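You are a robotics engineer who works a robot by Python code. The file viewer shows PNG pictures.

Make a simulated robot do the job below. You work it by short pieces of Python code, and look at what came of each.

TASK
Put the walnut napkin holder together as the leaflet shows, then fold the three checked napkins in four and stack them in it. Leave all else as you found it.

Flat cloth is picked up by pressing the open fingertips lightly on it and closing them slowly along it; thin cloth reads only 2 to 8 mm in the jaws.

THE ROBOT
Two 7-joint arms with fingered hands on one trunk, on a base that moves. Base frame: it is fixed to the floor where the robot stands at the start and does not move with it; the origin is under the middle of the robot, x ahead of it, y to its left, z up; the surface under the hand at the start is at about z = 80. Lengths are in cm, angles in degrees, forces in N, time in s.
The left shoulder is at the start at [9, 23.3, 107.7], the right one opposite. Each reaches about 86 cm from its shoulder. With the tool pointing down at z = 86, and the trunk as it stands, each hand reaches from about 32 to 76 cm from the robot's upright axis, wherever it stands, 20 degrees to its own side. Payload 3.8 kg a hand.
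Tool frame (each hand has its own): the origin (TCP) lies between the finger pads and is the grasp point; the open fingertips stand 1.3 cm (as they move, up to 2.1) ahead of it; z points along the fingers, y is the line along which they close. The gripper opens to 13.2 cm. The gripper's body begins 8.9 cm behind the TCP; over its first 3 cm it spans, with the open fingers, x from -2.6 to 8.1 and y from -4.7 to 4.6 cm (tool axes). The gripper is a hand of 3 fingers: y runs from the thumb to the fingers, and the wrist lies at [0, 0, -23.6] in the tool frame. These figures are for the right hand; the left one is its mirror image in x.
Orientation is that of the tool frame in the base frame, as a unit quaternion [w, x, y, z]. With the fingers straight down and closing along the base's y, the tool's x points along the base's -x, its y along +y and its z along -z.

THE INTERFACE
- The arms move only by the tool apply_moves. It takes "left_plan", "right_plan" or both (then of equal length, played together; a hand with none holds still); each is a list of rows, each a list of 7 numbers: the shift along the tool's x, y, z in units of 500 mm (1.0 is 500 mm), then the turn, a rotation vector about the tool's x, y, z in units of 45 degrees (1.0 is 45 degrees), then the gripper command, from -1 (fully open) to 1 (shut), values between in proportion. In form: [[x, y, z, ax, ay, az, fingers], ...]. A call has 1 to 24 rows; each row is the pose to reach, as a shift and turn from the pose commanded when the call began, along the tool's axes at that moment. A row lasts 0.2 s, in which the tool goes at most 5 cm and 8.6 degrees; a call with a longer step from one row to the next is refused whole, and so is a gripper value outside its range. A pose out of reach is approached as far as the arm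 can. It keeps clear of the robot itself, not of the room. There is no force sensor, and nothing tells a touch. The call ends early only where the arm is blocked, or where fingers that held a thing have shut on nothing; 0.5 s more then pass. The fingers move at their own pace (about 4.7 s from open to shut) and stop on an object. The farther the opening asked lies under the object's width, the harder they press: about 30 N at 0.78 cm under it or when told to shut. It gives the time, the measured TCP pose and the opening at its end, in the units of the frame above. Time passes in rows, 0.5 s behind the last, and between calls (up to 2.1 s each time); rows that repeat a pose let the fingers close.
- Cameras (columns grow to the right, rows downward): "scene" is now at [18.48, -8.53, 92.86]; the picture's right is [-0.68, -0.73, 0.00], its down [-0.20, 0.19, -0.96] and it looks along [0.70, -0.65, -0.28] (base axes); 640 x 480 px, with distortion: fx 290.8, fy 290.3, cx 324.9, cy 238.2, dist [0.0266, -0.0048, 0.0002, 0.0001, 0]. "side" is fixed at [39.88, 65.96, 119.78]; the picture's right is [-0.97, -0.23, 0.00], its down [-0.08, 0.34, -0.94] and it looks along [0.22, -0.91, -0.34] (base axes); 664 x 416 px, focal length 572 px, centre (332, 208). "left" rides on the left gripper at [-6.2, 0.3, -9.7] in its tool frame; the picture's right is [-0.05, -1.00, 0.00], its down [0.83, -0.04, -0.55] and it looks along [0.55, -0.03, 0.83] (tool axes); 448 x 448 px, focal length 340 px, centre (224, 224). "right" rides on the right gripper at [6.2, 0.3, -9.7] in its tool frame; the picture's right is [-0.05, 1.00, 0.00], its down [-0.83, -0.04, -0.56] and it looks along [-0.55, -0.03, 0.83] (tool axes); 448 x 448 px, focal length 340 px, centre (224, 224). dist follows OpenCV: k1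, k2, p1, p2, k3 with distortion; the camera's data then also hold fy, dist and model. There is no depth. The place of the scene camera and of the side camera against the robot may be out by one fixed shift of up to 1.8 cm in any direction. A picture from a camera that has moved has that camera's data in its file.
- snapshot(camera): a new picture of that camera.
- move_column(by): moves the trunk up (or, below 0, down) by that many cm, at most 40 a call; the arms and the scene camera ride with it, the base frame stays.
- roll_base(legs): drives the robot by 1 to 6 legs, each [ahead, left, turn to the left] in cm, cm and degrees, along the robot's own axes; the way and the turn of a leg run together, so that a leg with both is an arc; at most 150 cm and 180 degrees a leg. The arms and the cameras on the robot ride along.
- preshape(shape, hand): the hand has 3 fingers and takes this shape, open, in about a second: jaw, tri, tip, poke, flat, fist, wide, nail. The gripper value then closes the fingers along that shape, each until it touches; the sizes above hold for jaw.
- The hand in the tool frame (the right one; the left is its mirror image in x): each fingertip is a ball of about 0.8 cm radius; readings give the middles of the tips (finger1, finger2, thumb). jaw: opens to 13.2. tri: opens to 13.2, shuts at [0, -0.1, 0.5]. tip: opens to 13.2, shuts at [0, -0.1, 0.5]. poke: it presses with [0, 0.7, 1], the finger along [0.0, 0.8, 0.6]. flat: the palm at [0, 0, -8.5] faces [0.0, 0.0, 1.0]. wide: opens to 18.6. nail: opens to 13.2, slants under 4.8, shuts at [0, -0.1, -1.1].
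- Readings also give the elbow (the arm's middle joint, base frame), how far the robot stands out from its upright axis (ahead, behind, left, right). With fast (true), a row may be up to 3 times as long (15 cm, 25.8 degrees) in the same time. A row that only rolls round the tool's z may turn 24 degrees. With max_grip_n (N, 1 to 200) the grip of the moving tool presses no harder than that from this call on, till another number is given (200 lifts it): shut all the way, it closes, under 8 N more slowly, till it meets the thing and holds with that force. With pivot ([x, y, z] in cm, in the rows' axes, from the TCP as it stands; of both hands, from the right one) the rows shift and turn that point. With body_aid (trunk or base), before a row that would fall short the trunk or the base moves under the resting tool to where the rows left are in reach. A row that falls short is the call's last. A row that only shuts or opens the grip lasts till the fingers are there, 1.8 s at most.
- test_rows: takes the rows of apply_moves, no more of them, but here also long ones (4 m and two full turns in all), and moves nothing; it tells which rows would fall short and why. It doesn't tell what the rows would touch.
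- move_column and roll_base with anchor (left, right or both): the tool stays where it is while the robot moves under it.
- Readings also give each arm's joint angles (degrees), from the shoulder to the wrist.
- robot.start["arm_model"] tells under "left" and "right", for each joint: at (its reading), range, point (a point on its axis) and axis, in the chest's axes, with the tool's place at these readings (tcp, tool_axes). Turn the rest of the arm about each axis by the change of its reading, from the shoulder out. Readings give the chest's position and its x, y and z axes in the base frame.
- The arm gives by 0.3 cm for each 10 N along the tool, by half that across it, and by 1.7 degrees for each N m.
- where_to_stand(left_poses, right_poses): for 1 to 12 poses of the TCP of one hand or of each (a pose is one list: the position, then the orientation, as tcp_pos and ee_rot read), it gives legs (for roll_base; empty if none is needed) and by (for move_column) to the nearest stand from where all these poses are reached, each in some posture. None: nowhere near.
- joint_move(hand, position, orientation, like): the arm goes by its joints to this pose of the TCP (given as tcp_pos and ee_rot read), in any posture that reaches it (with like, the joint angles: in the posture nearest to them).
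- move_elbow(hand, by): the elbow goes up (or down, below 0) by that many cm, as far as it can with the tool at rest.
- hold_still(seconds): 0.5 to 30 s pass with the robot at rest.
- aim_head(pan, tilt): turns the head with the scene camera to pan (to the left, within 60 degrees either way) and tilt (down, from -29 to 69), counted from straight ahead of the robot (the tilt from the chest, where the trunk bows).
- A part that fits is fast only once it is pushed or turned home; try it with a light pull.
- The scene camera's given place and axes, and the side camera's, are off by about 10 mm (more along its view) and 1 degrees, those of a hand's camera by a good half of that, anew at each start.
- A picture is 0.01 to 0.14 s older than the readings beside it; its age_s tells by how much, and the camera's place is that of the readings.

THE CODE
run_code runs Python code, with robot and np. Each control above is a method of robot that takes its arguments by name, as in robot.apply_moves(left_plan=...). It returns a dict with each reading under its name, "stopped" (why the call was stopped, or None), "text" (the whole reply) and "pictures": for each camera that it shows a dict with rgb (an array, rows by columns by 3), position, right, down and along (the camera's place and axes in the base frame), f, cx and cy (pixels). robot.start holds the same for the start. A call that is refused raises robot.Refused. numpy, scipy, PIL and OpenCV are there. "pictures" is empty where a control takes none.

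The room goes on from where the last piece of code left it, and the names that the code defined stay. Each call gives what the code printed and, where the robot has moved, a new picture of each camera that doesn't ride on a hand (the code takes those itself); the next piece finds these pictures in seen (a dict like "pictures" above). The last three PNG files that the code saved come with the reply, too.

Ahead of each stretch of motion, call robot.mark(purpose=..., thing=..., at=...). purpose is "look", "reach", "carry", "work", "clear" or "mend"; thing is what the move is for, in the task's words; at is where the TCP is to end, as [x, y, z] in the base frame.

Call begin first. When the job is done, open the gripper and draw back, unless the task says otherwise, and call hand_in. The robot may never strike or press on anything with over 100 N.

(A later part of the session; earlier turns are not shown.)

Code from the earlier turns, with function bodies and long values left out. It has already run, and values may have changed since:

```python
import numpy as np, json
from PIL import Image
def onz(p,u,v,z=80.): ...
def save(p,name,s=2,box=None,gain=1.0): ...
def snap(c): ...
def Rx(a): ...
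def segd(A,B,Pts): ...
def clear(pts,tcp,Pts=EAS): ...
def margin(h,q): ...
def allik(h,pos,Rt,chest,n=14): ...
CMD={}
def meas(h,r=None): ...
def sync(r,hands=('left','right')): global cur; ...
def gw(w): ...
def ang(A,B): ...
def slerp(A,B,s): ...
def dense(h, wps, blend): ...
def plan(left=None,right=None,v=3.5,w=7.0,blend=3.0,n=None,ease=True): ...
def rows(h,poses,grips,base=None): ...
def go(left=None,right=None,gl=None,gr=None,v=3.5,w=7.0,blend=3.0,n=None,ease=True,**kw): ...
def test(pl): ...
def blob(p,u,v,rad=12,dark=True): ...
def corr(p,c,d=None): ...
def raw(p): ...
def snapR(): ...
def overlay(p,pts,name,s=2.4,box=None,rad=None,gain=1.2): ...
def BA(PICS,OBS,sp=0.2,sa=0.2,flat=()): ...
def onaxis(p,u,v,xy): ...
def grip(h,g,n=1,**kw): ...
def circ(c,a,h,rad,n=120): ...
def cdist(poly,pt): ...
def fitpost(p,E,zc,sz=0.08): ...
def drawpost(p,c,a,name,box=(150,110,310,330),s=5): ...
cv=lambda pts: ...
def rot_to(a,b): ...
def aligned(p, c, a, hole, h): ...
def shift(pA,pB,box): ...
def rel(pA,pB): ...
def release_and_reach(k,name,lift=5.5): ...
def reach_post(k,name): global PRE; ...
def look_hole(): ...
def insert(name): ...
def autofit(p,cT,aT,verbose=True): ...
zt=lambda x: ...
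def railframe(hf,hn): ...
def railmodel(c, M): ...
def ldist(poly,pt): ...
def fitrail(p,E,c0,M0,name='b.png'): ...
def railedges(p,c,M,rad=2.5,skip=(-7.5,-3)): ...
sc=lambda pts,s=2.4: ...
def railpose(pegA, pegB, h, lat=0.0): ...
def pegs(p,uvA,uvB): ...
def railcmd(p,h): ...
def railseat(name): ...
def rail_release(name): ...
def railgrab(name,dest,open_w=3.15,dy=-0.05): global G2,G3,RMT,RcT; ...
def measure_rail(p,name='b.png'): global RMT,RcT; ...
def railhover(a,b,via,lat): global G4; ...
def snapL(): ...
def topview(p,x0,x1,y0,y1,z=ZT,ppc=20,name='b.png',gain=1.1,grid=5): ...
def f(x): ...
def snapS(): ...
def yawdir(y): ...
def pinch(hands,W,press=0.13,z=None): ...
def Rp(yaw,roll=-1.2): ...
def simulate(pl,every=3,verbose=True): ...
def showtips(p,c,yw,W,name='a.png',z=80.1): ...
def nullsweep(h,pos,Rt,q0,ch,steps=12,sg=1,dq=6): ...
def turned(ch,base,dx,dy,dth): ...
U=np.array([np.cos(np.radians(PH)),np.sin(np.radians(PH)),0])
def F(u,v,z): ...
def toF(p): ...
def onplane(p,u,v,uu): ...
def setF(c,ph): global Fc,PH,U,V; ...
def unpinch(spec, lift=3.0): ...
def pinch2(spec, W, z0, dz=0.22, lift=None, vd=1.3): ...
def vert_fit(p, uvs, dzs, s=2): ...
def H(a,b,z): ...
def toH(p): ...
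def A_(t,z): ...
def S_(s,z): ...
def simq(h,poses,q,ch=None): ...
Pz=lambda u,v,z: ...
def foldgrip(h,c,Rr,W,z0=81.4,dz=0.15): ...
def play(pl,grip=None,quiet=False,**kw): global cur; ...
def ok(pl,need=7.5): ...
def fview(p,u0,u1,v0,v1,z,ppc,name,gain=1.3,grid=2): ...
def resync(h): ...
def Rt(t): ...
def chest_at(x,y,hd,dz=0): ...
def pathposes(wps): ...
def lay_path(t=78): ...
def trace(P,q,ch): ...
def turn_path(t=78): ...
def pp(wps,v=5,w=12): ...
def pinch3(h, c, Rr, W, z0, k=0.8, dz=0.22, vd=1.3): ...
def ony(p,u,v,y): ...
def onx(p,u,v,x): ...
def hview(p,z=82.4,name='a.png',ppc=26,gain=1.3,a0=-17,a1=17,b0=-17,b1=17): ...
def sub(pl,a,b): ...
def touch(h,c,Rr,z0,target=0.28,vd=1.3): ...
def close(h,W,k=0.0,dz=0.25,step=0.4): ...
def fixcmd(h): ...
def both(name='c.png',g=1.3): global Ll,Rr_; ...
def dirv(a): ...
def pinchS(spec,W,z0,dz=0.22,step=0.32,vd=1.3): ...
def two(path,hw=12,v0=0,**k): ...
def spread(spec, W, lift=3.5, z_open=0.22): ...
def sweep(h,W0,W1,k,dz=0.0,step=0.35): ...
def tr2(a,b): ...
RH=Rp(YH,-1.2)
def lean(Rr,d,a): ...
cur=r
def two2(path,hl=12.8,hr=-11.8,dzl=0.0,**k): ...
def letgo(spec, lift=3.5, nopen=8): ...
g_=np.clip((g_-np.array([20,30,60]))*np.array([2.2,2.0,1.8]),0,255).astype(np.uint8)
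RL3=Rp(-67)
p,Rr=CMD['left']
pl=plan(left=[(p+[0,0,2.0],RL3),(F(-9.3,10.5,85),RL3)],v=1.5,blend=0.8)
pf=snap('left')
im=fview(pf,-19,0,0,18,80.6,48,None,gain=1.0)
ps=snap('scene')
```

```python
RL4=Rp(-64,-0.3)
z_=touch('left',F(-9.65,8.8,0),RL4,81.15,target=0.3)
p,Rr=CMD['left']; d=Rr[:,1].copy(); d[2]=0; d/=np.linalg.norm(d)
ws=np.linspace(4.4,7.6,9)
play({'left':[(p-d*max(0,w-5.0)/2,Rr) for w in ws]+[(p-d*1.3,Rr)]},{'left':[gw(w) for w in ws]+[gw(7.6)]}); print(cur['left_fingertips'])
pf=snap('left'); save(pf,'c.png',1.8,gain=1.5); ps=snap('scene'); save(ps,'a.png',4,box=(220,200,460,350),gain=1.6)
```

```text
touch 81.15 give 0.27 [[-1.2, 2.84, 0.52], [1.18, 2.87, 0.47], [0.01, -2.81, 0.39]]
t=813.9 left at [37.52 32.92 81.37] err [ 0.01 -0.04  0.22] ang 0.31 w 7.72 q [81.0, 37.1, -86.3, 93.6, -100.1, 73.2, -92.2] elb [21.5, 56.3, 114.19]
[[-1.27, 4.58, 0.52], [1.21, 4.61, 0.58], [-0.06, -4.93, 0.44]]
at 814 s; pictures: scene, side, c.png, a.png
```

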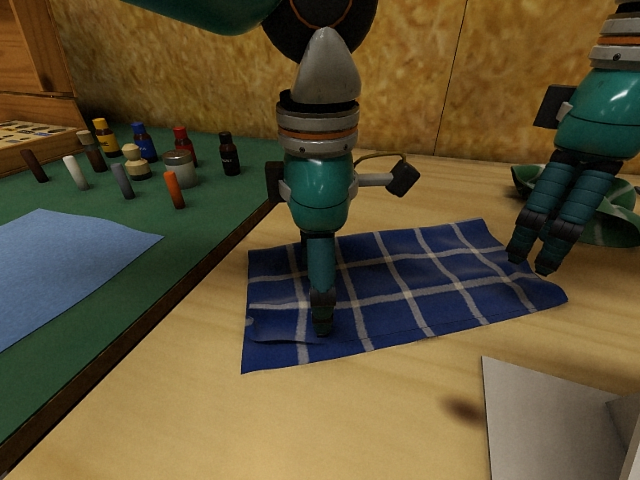

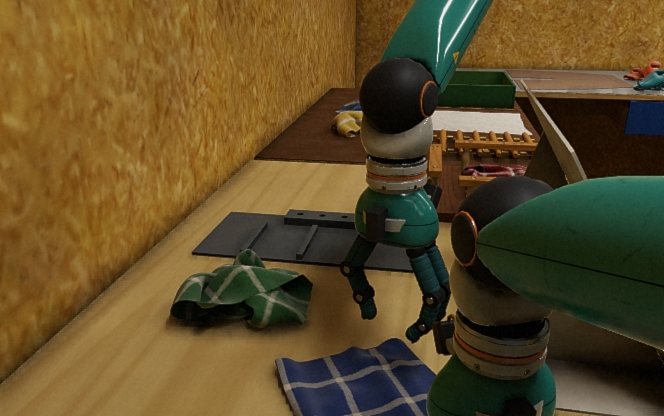

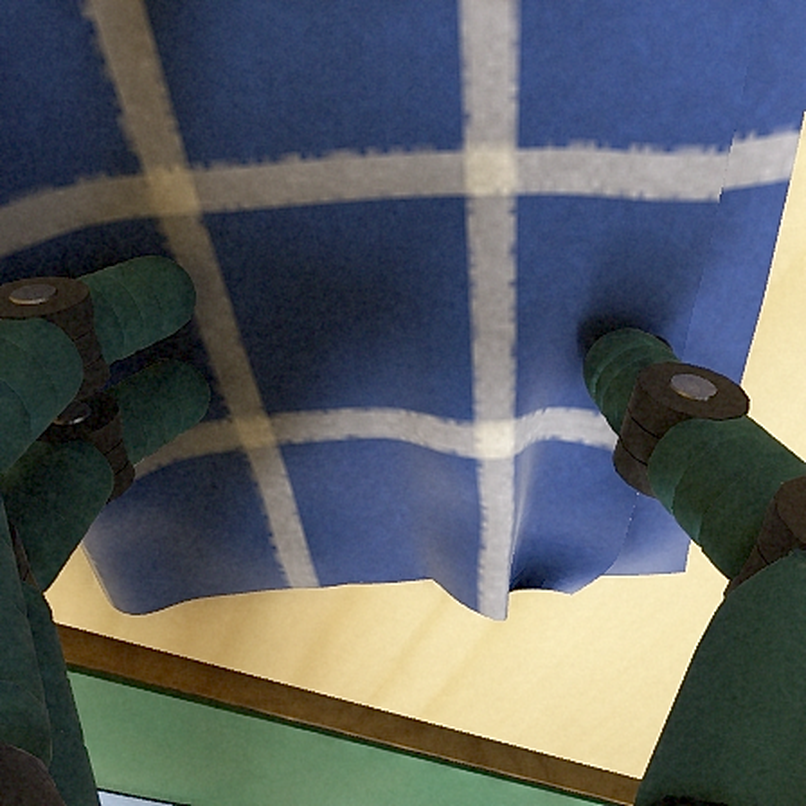

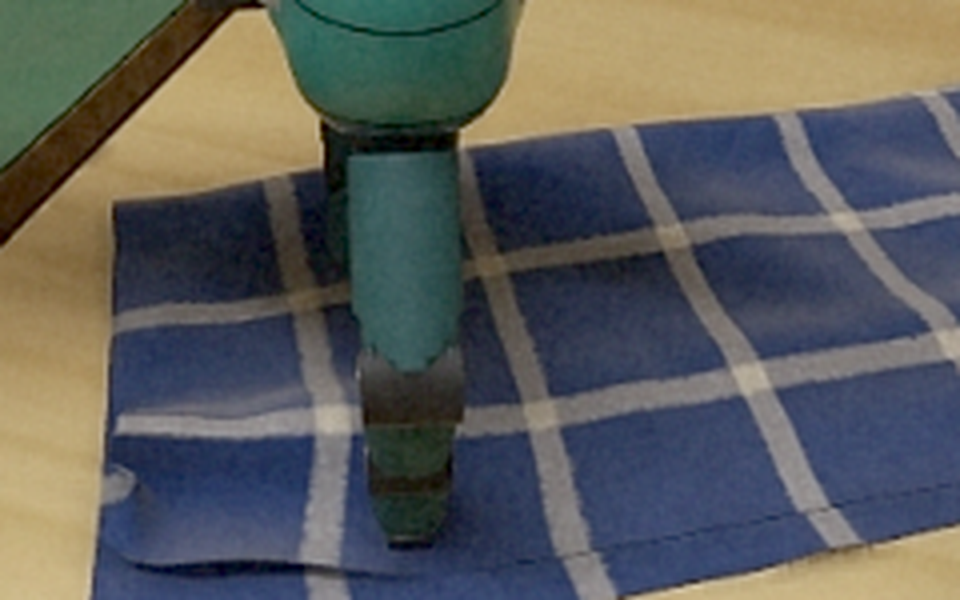

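```python
robot.mark(purpose='clear',thing='blue checked napkin, folded once',at=[33,52,100])
p,Rr=CMD['left']
pl=plan(left=[(p+[0,0,4],Rr),(np.array([35,44,96.]),Rp(-30)),(np.array([33,53,100.]),Rp(0))],right=[(F(-9.5,-12,90),Rp(64)),(F(-8,-0.5,90),Rp(33))],v=3.2)
print([round(np.linalg.norm(a[0]-b[0]),1) for a,b in zip(pl['left'],pl['right'])])
if ok(pl): play(pl,{'left':gw(4.2),'right':gw(7.0)})
pr=snap('right'); ps=snap('scene'); save(pr,'a.png',2,gain=1.4); fview(pr,-22,8,-20,20,80.6,25,'b.png'); fview(ps,-22,8,-20,20,80.6,25,'c.png')
```

```text
[np.float64(21.8), np.float64(22.1), np.float64(23.1), np.float64(23.9), np.float64(24.9), np.float64(26.1), np.float64(27.2), np.float64(28.2), np.float64(29.1), np.float64(30.1), np.float64(30.8), np.float64(31.1)]
left end q [ 89.  75. -76. 108. -82.  86. -51.] elbow [  8.  69. 126.] wrist [ 33.  52. 124.] min clear [41.4 18.5 18.5] margin 29 ik err 0.01
right end q [ 112.   28. -115.   81.  -61.   56.  131.] elbow [ 35.   1. 129.] wrist [ 44.  25. 114.] min clear [18.2 15.1 15.3] margin 32 ik err 0.01
t=816.8 left at [ 33.01  52.93 100.17] err [ 0.01 -0.07  0.17] ang 0.37 w 4.15 q [88.9, 75.2, -76.1, 108.3, -81.4, 85.9, -50.9] elb [8.2, 69.02, 125.79]
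t=816.8 right at [43.81 25.51 90.21] err [-0.02 -0.1   0.21] ang 0.27 w 6.92 q [112.2, 28.4, -115.0, 81.4, -60.3, 55.9, 130.1] elb [34.6, 1.19, 129.0]
at 817 s; pictures: scene, side, a.png, b.png, c.png
```

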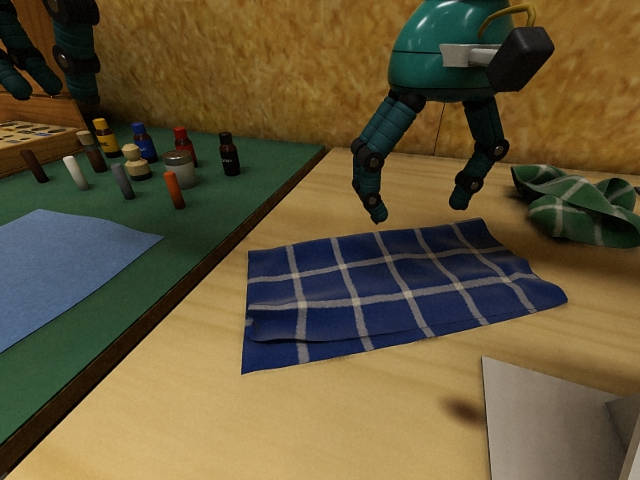

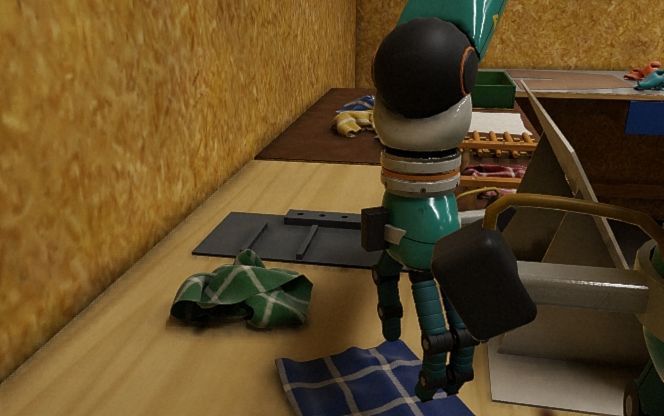

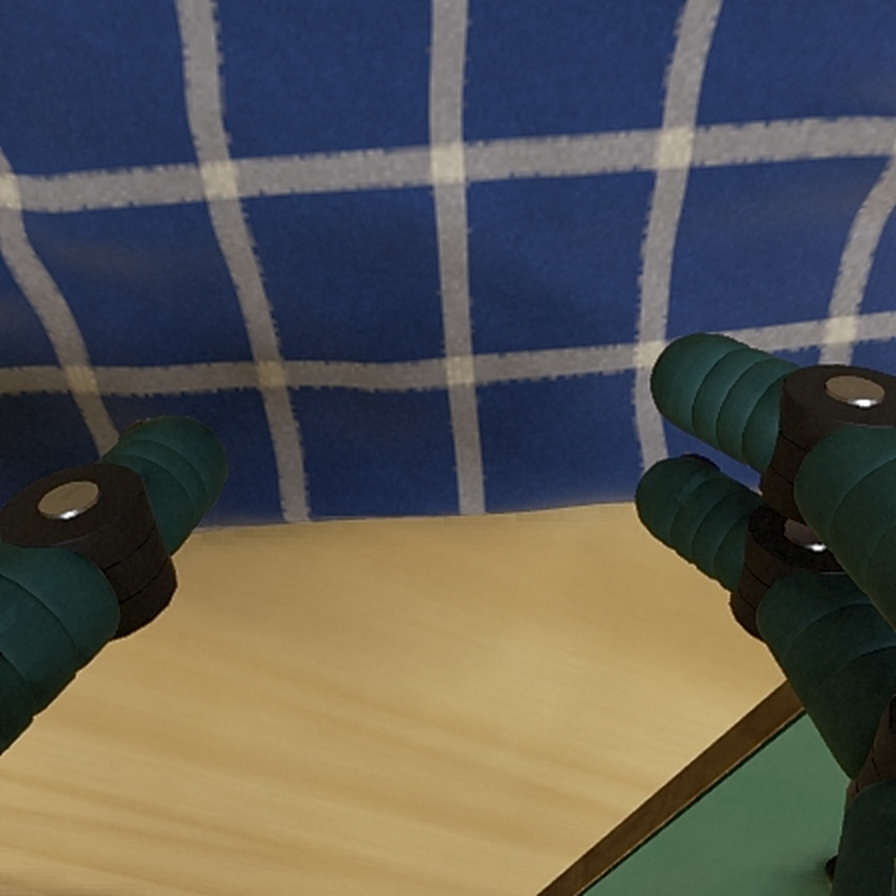

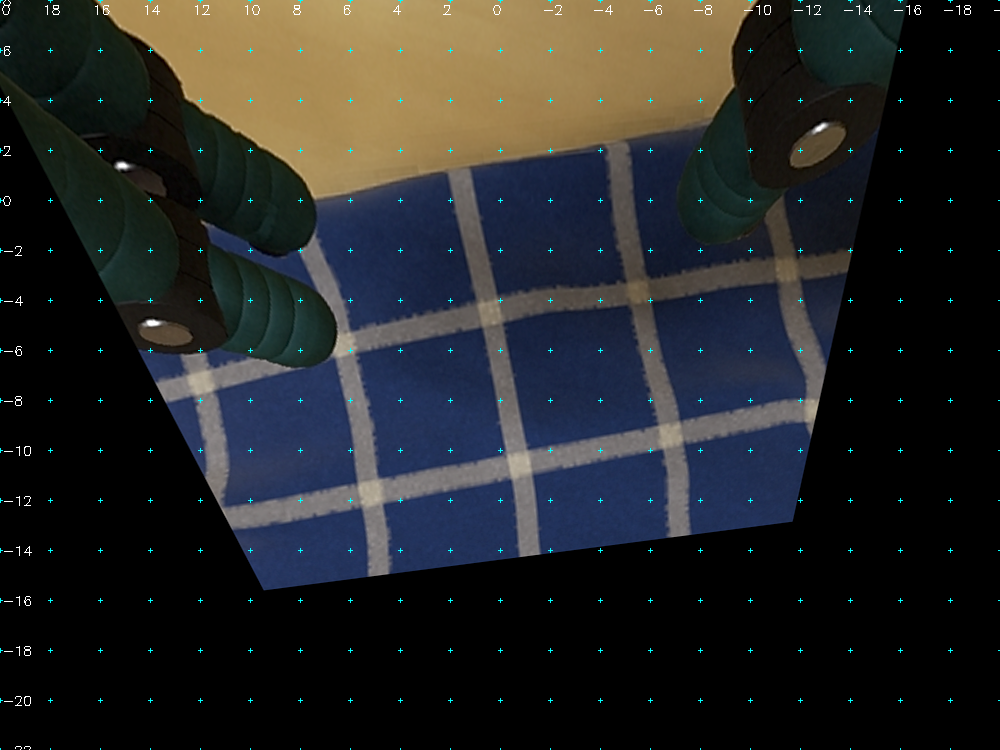

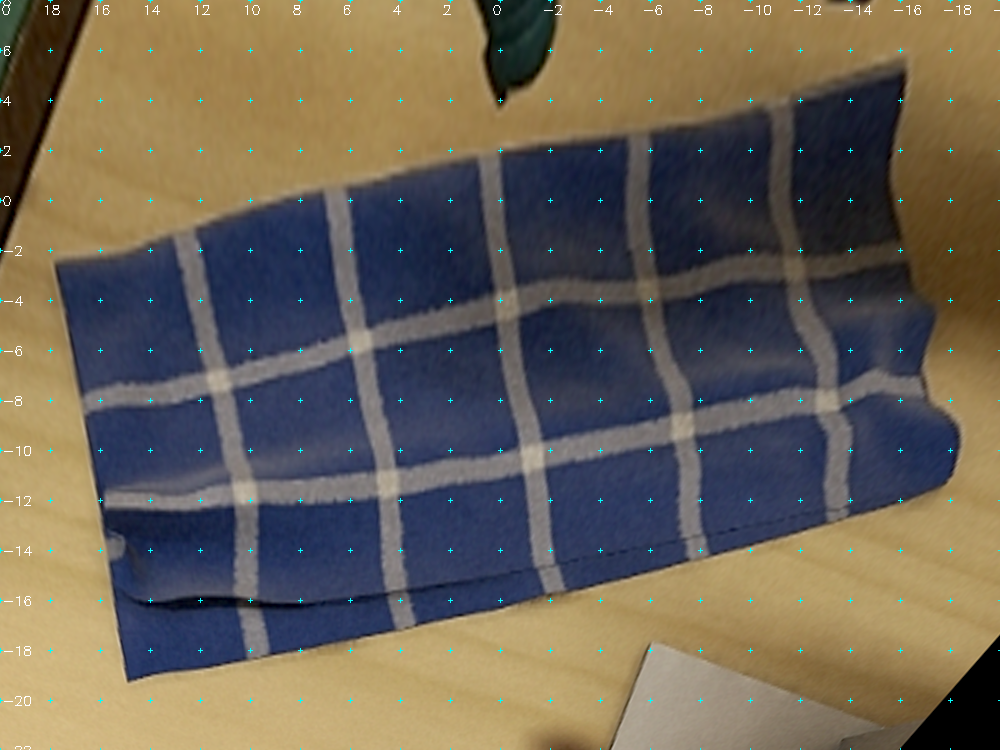

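```python
RC=Rp(34,-0.8); cC=F(-8.0,-0.1,0)
robot.mark(purpose='work',thing='blue checked napkin: second fold at the centre line',at=[cC[0],cC[1],81.2])
pl=plan(right=[(np.r_[cC[:2],83.3],RC)],v=2.5)
if ok(plan(right=[(np.r_[cC[:2],81],RC)])):
    play(pl,quiet=True); z_=touch('right',cC,RC,81.05,target=0.42)
    r=sweep('right',7.0,4.2,0,dz=0.0,step=0.35); print(r['right_fingertips'])
pr=snap('right'); ps=snap('scene'); save(pr,'a.png',2,gain=1.5); save(ps,'b.png',3,box=(230,170,590,390),gain=1.6)
```

```text
right end q [ 103.   21. -119.   74.  -65.   50.  130.] elbow [ 35.   4. 123.] wrist [ 44.  26. 105.] min clear [14.9 10.4 16.3] margin 28 ik err 0.01
touch 81.05 give 0.45 [[1.24, 4.33, 0.45], [-1.24, 4.31, 0.53], [0.03, -4.36, 0.41]]
t=824.1 right at [43.78 25.91 81.48] err [ 0.1  -0.07  0.43] ang 0.63 w 4.38 q [104.0, 21.5, -118.5, 75.0, -65.0, 49.8, 130.9] elb [35.01, 3.6, 123.2]
[[1.23, 2.9, 0.55], [-1.17, 2.92, 0.55], [0.03, -2.93, 0.27]]
at 825 s; pictures: scene, side, a.png, b.png
```

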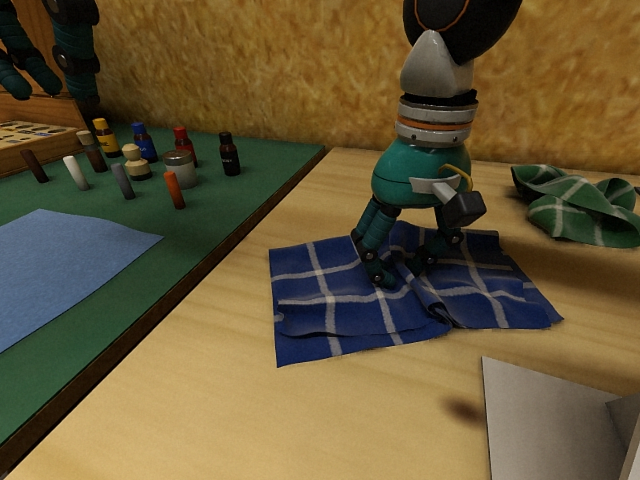

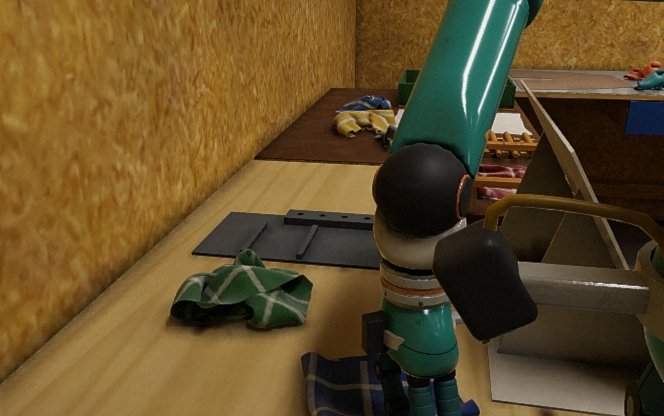

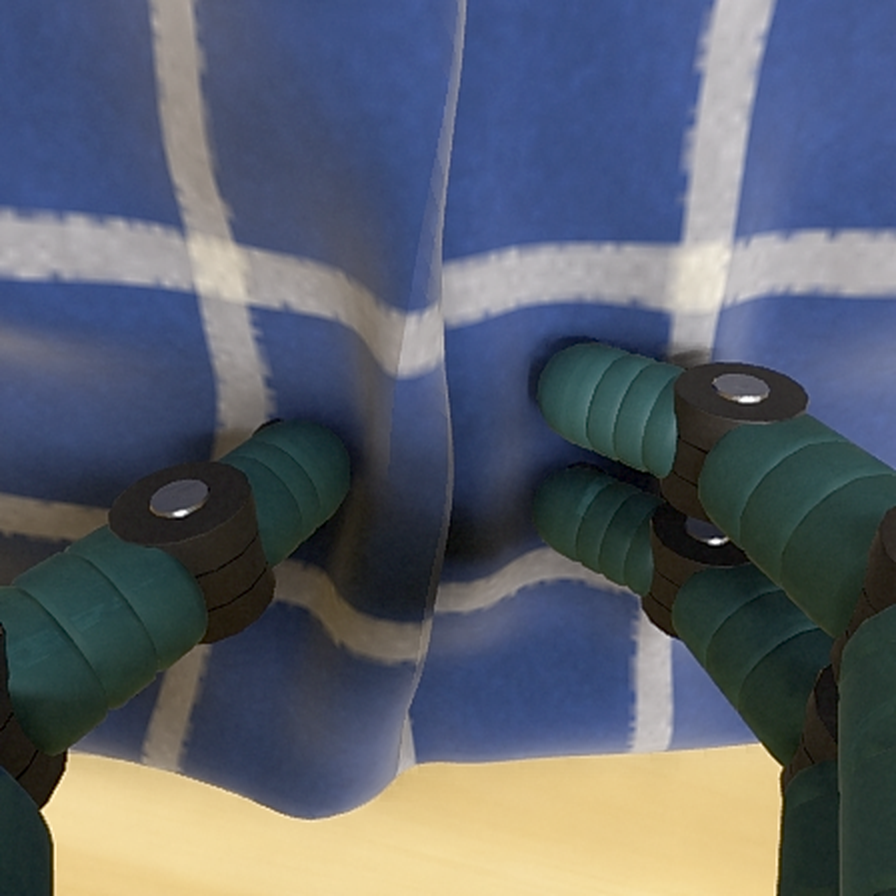

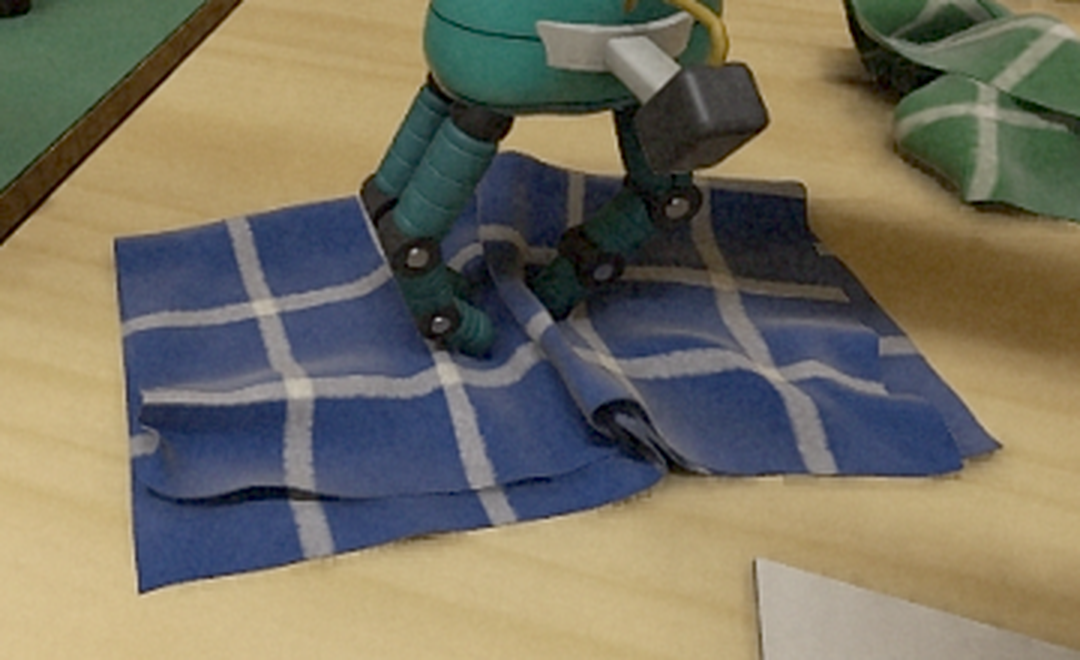

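```python
r=close('right',4.2,k=0,dz=0.1,step=0.35)
pr=snap('right'); ps=snap('scene'); save(pr,'a.png',2,gain=1.5); save(ps,'b.png',3,box=(230,170,590,390),gain=1.6)
```

```text
t=828.9 right at [43.72 25.87 81.32] err [ 0.04 -0.11  0.37] ang 0.36 w 0.68 q [103.8, 21.6, -118.5, 75.0, -65.0, 49.6, 130.7] elb [35.09, 3.5, 123.1]
[[1.27, 0.67, 0.32], [-1.23, 0.84, 0.25], [0.04, -0.46, 0.1]]
at 829 s; pictures: scene, side, a.png, b.png
```

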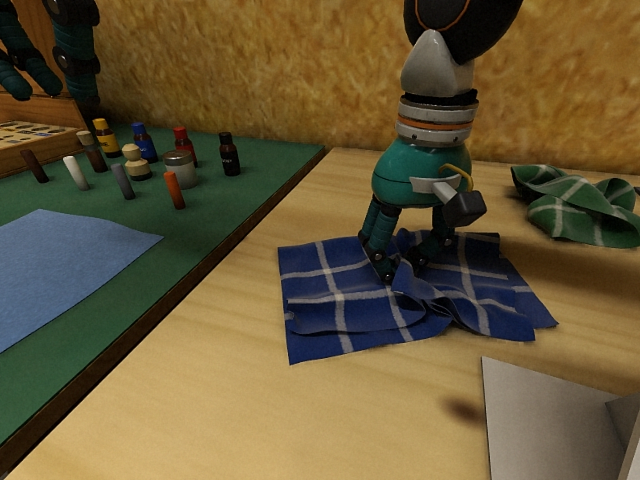

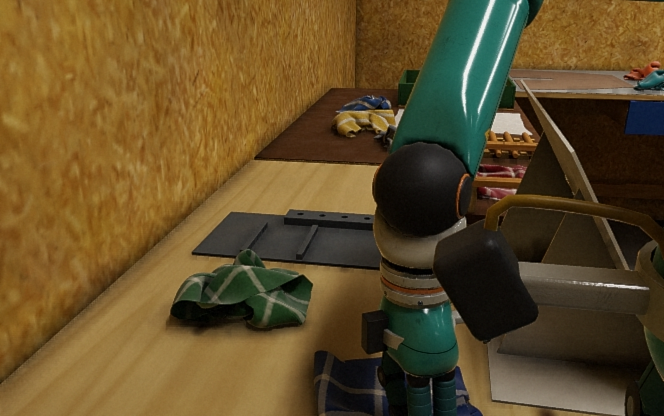

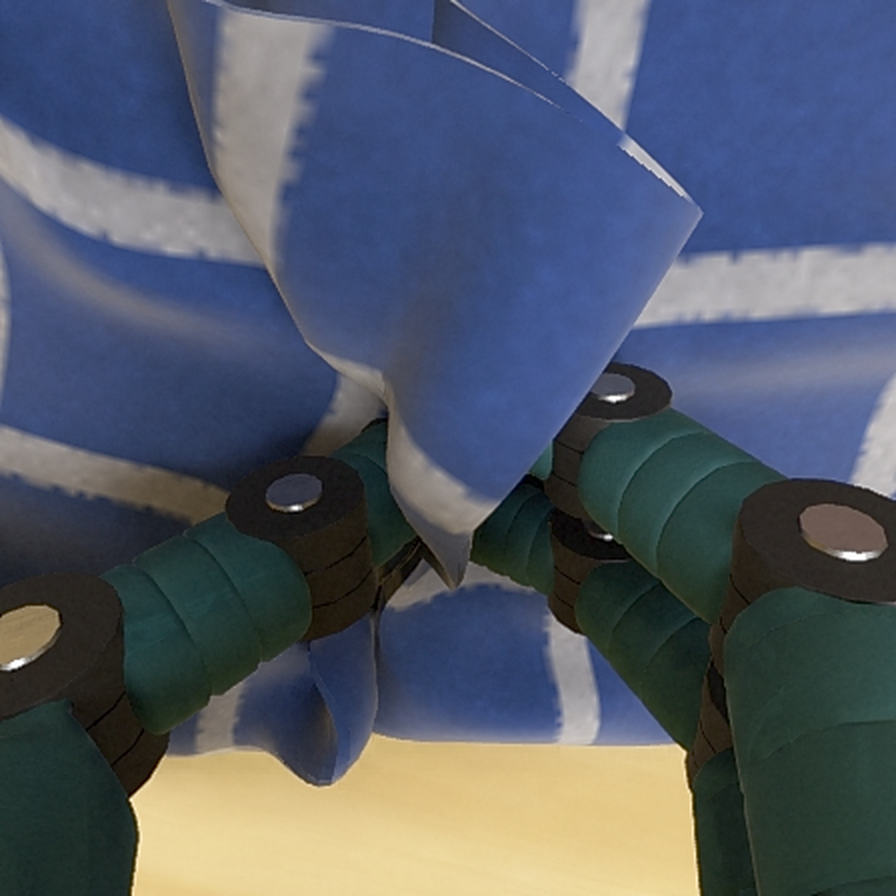

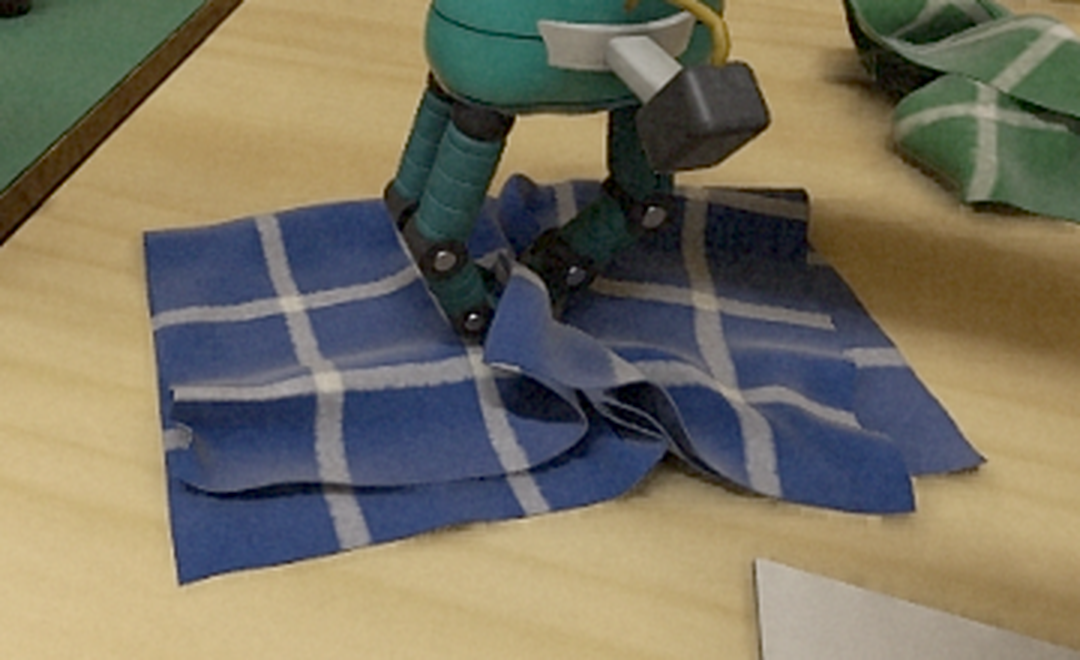

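```python
robot.mark(purpose='work',thing='blue checked napkin: lift by its centre line',at=[cC[0],cC[1],88.5])
pl=plan(right=[(np.r_[cC[:2],88.3],RC)],v=1.6)
play(pl)
pr=snap('right'); ps=snap('scene'); pd=snap('side'); save(pr,'a.png',2,gain=1.5); save(ps,'b.png',3.4,box=(260,150,580,380),gain=1.7); save(pd,'c.png',4,box=(270,280,520,416),gain=1.7)
```

```text
t=830.5 right at [43.66 25.82 88.51] err [-0.02 -0.16  0.21] ang 0.25 w 0.65 q [110.9, 26.7, -115.7, 80.7, -61.9, 54.5, 130.9] elb [34.69, 1.9, 128.0]
at 831 s; pictures: scene, side, a.png, b.png, c.png
```

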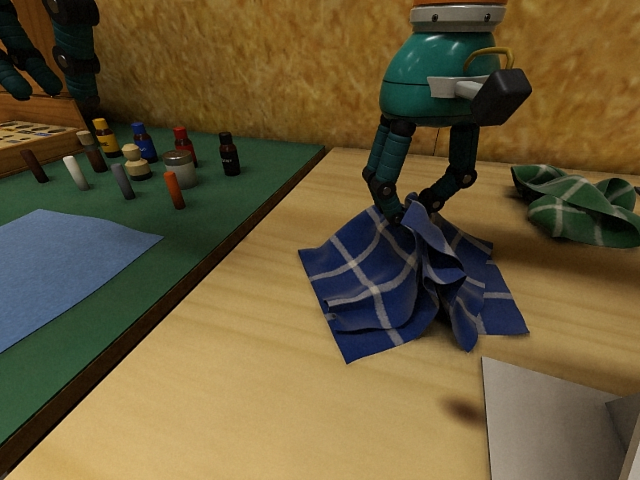

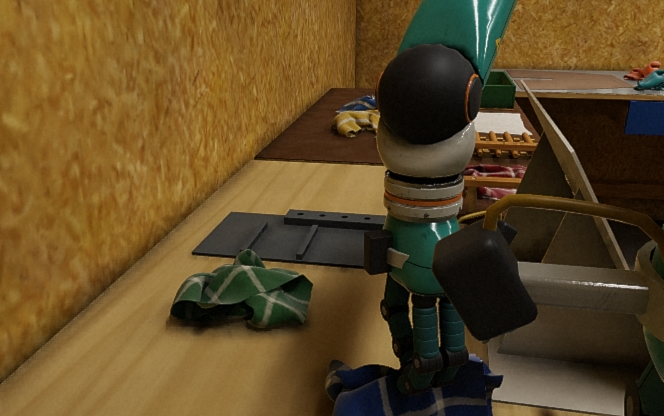

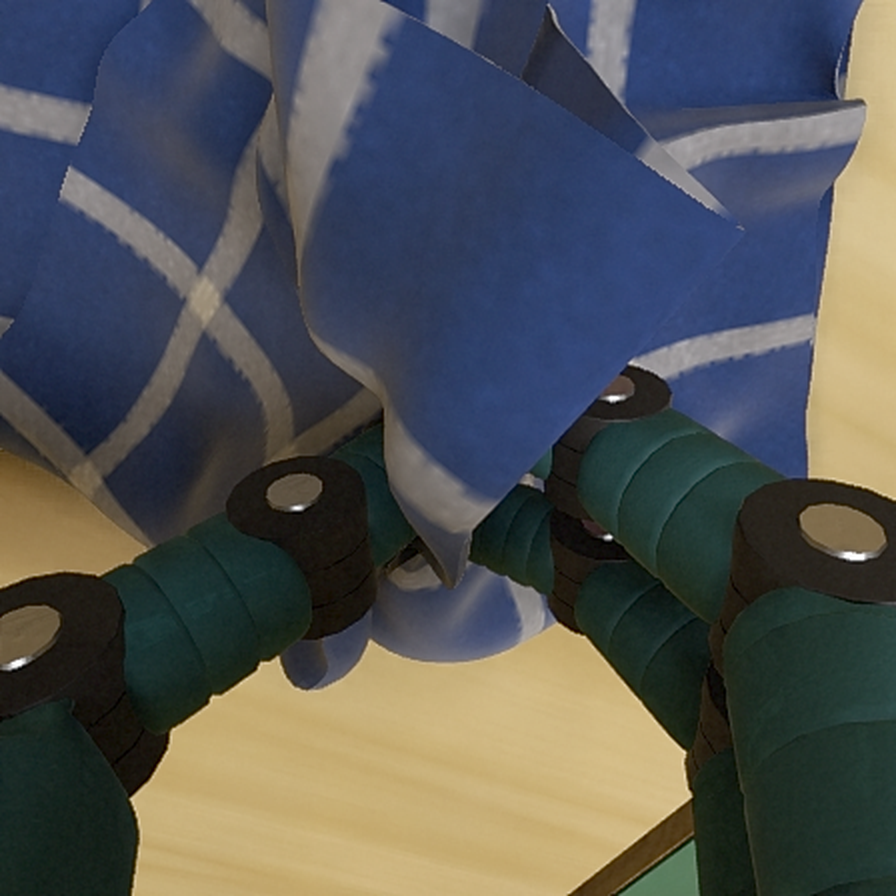

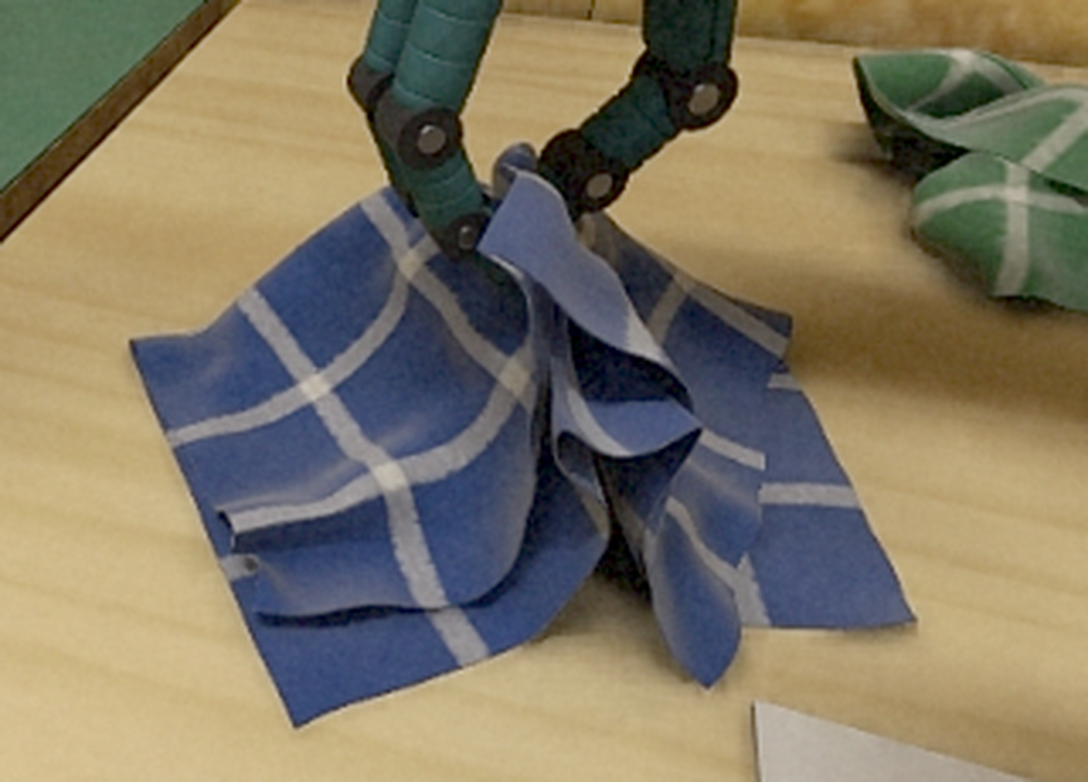

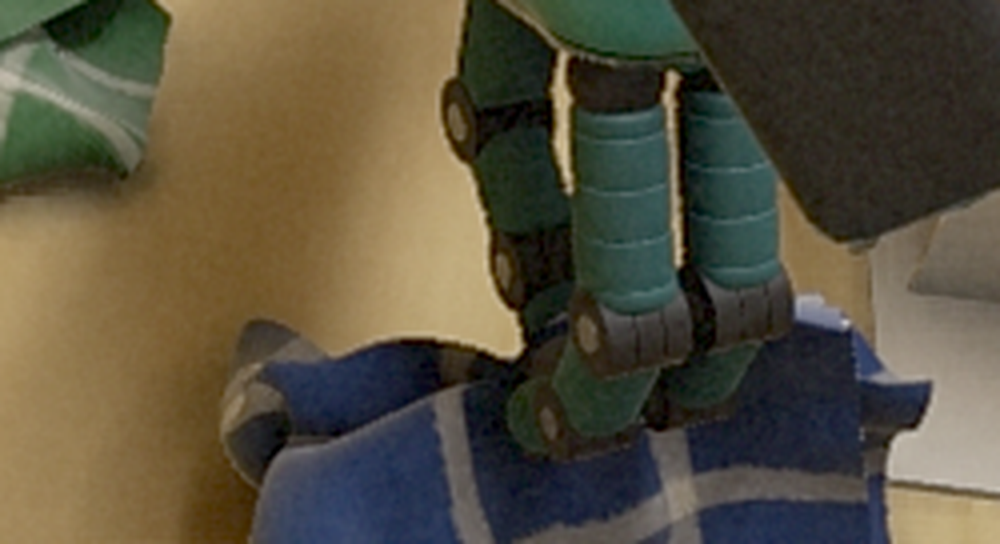

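```python
robot.mark(purpose='carry',thing='blue checked napkin, folded in four',at=[48,20,100])
pl=plan(right=[(np.r_[cC[:2],94],RC),(np.array([47,22,100.]),Rp(45))],v=2.4)
if ok(pl): play(pl)
pr=snap('right'); ps=snap('scene'); pd=snap('side'); save(pr,'a.png',2,gain=1.5); save(ps,'b.png',3.4,box=(340,20,620,310),gain=1.7); save(pd,'c.png',4,box=(260,190,500,416),gain=1.7)
```

```text
right end q [ 117.   38. -110.   80.  -57.   68.  111.] elbow [ 34.  -3. 133.] wrist [ 47.  22. 124.] min clear [19.5 14.7 16.4] margin 32 ik err 0.01
t=832.7 right at [ 46.97  21.92 100.19] err [-0.03 -0.08  0.19] ang 0.37 w 0.65 q [117.4, 38.1, -109.4, 80.6, -57.4, 68.2, 111.3] elb [33.79, -3.29, 133.31]
at 833 s; pictures: scene, side, a.png, b.png, c.png
```

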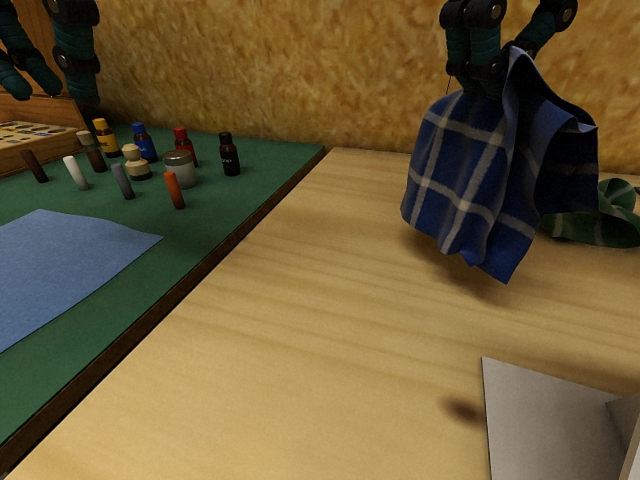

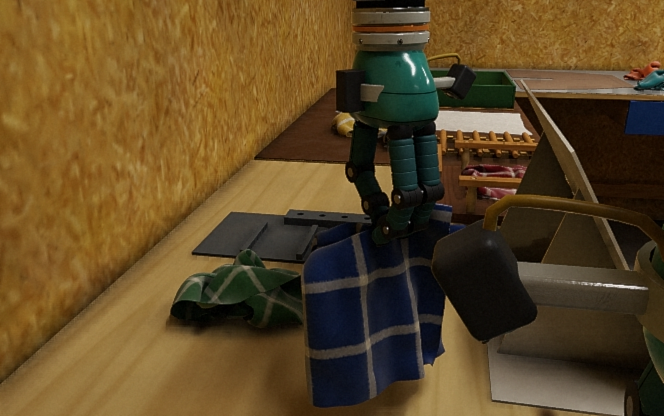

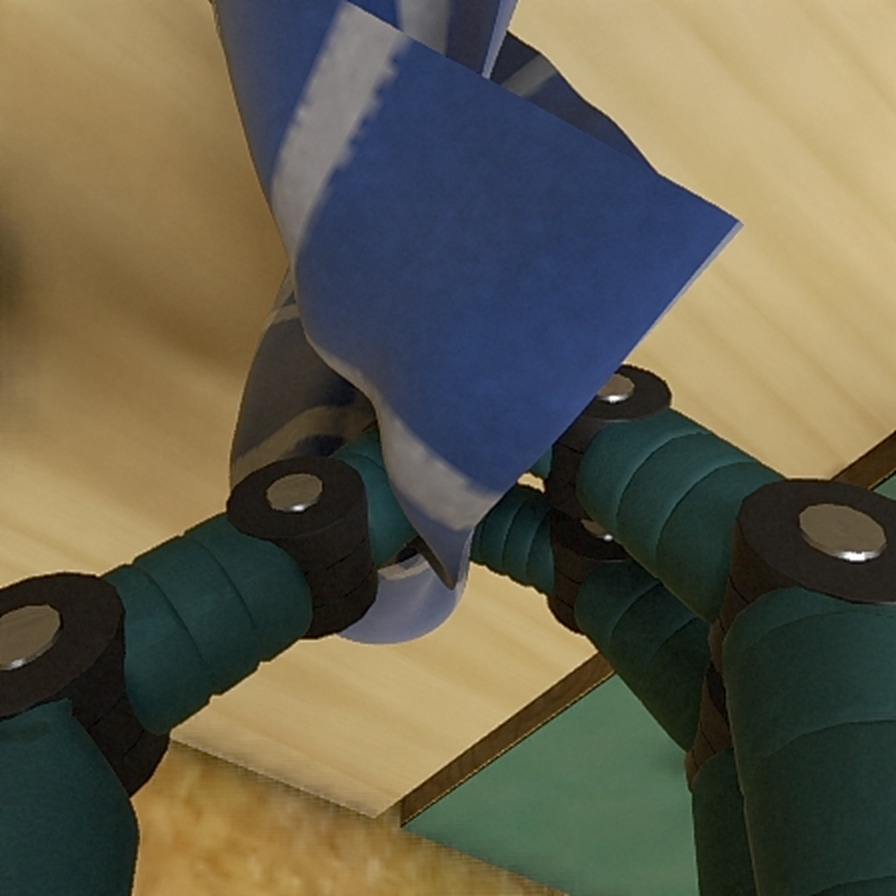

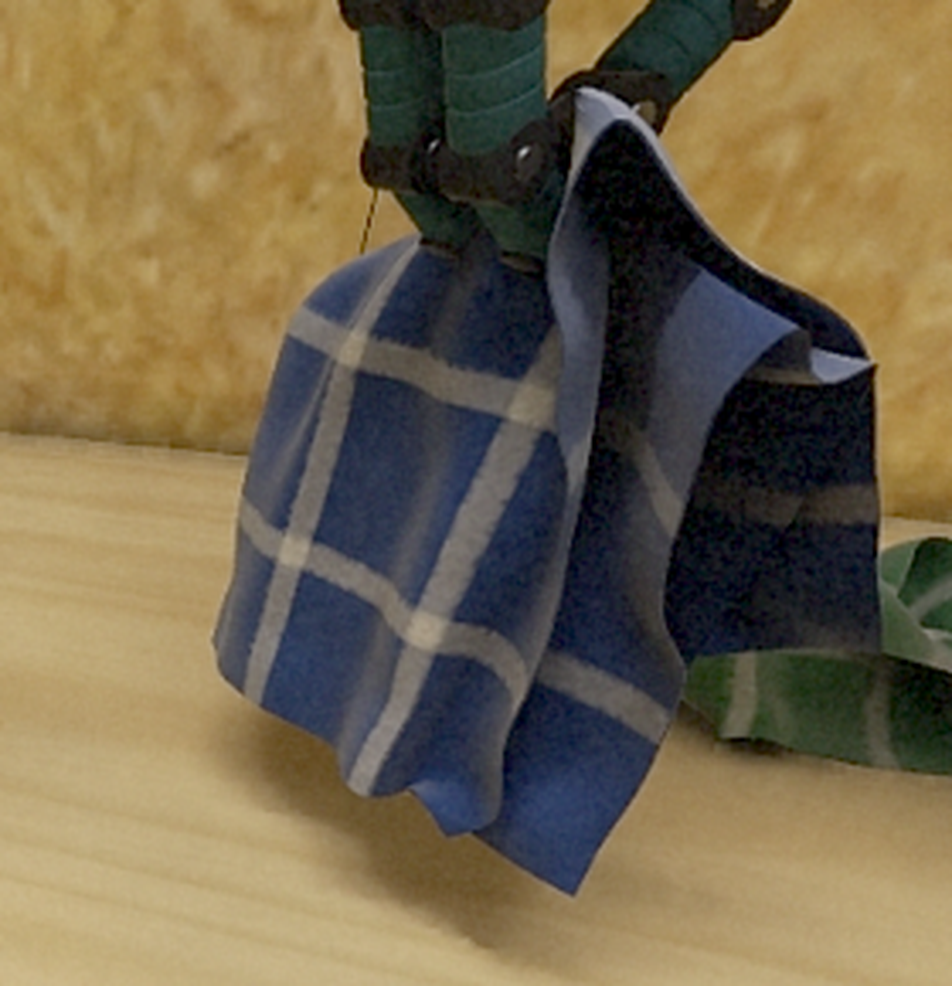

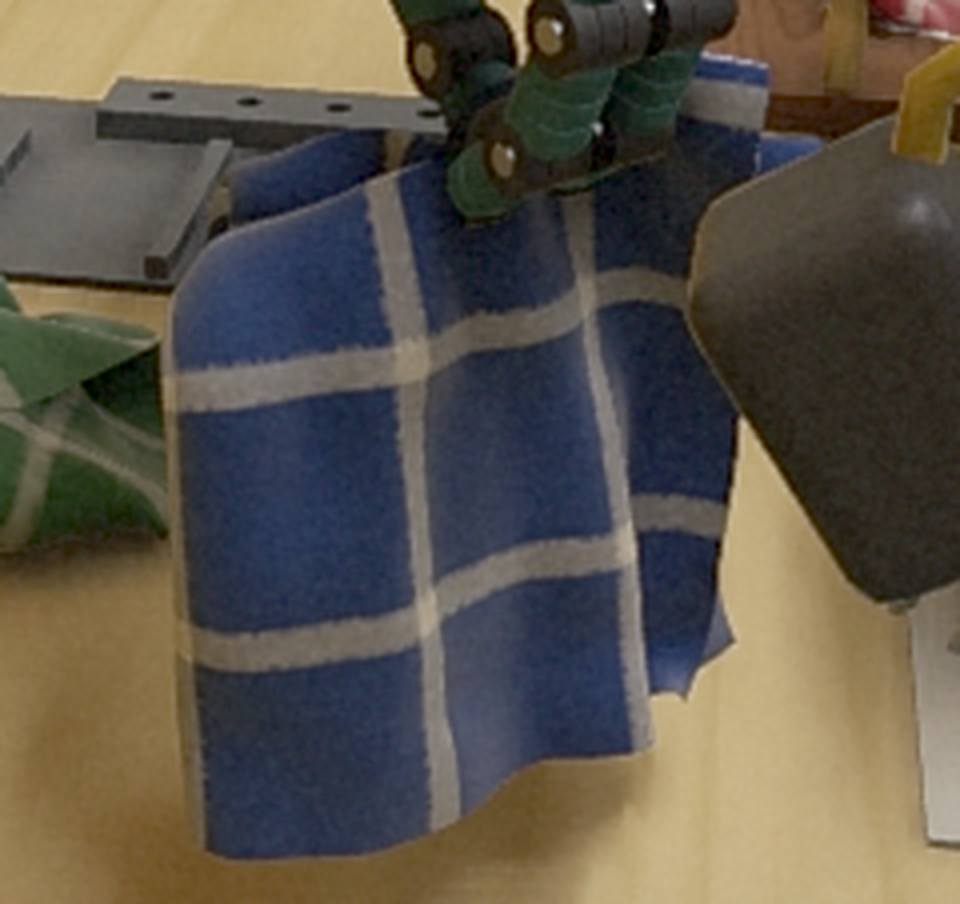

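```python
robot.mark(purpose='carry',thing='blue checked napkin into the walnut holder',at=list(H(-10.5,0,100.5)))
pl=plan(right=[(np.array([49.5,8,106.]),Rp(58)),(np.array([49,-15,109]),Rp(75)),(np.array([39,-38,109]),Rp(88)),(H(-7,0,106.5),RH),(H(-10.5,0,100.5),RH)],v=3.5)
if ok(pl): play(pl)
pr=snap('right'); save(pr,'a.png',2,gain=1.4); pd=snap('side'); save(pd,'c.png',5,box=(420,40,620,220),gain=1.5)
```

```text
right end q [ 114.  144. -112.   97.  -87.   93.  -18.] elbow [ -5. -37. 123.] wrist [ 24. -47. 124.] min clear [23.  23.3 12.8] margin 3 ik err 0.0
t=841.0 right at [ 23.28 -46.81 101.03] err [ 0.26 -0.15  0.53] ang 0.28 w 0.62 q [106.2, 142.4, -108.8, 96.1, -82.2, 89.0, -18.2] elb [-4.29, -36.41, 125.29]
at 842 s; pictures: scene, side, a.png, c.png
```

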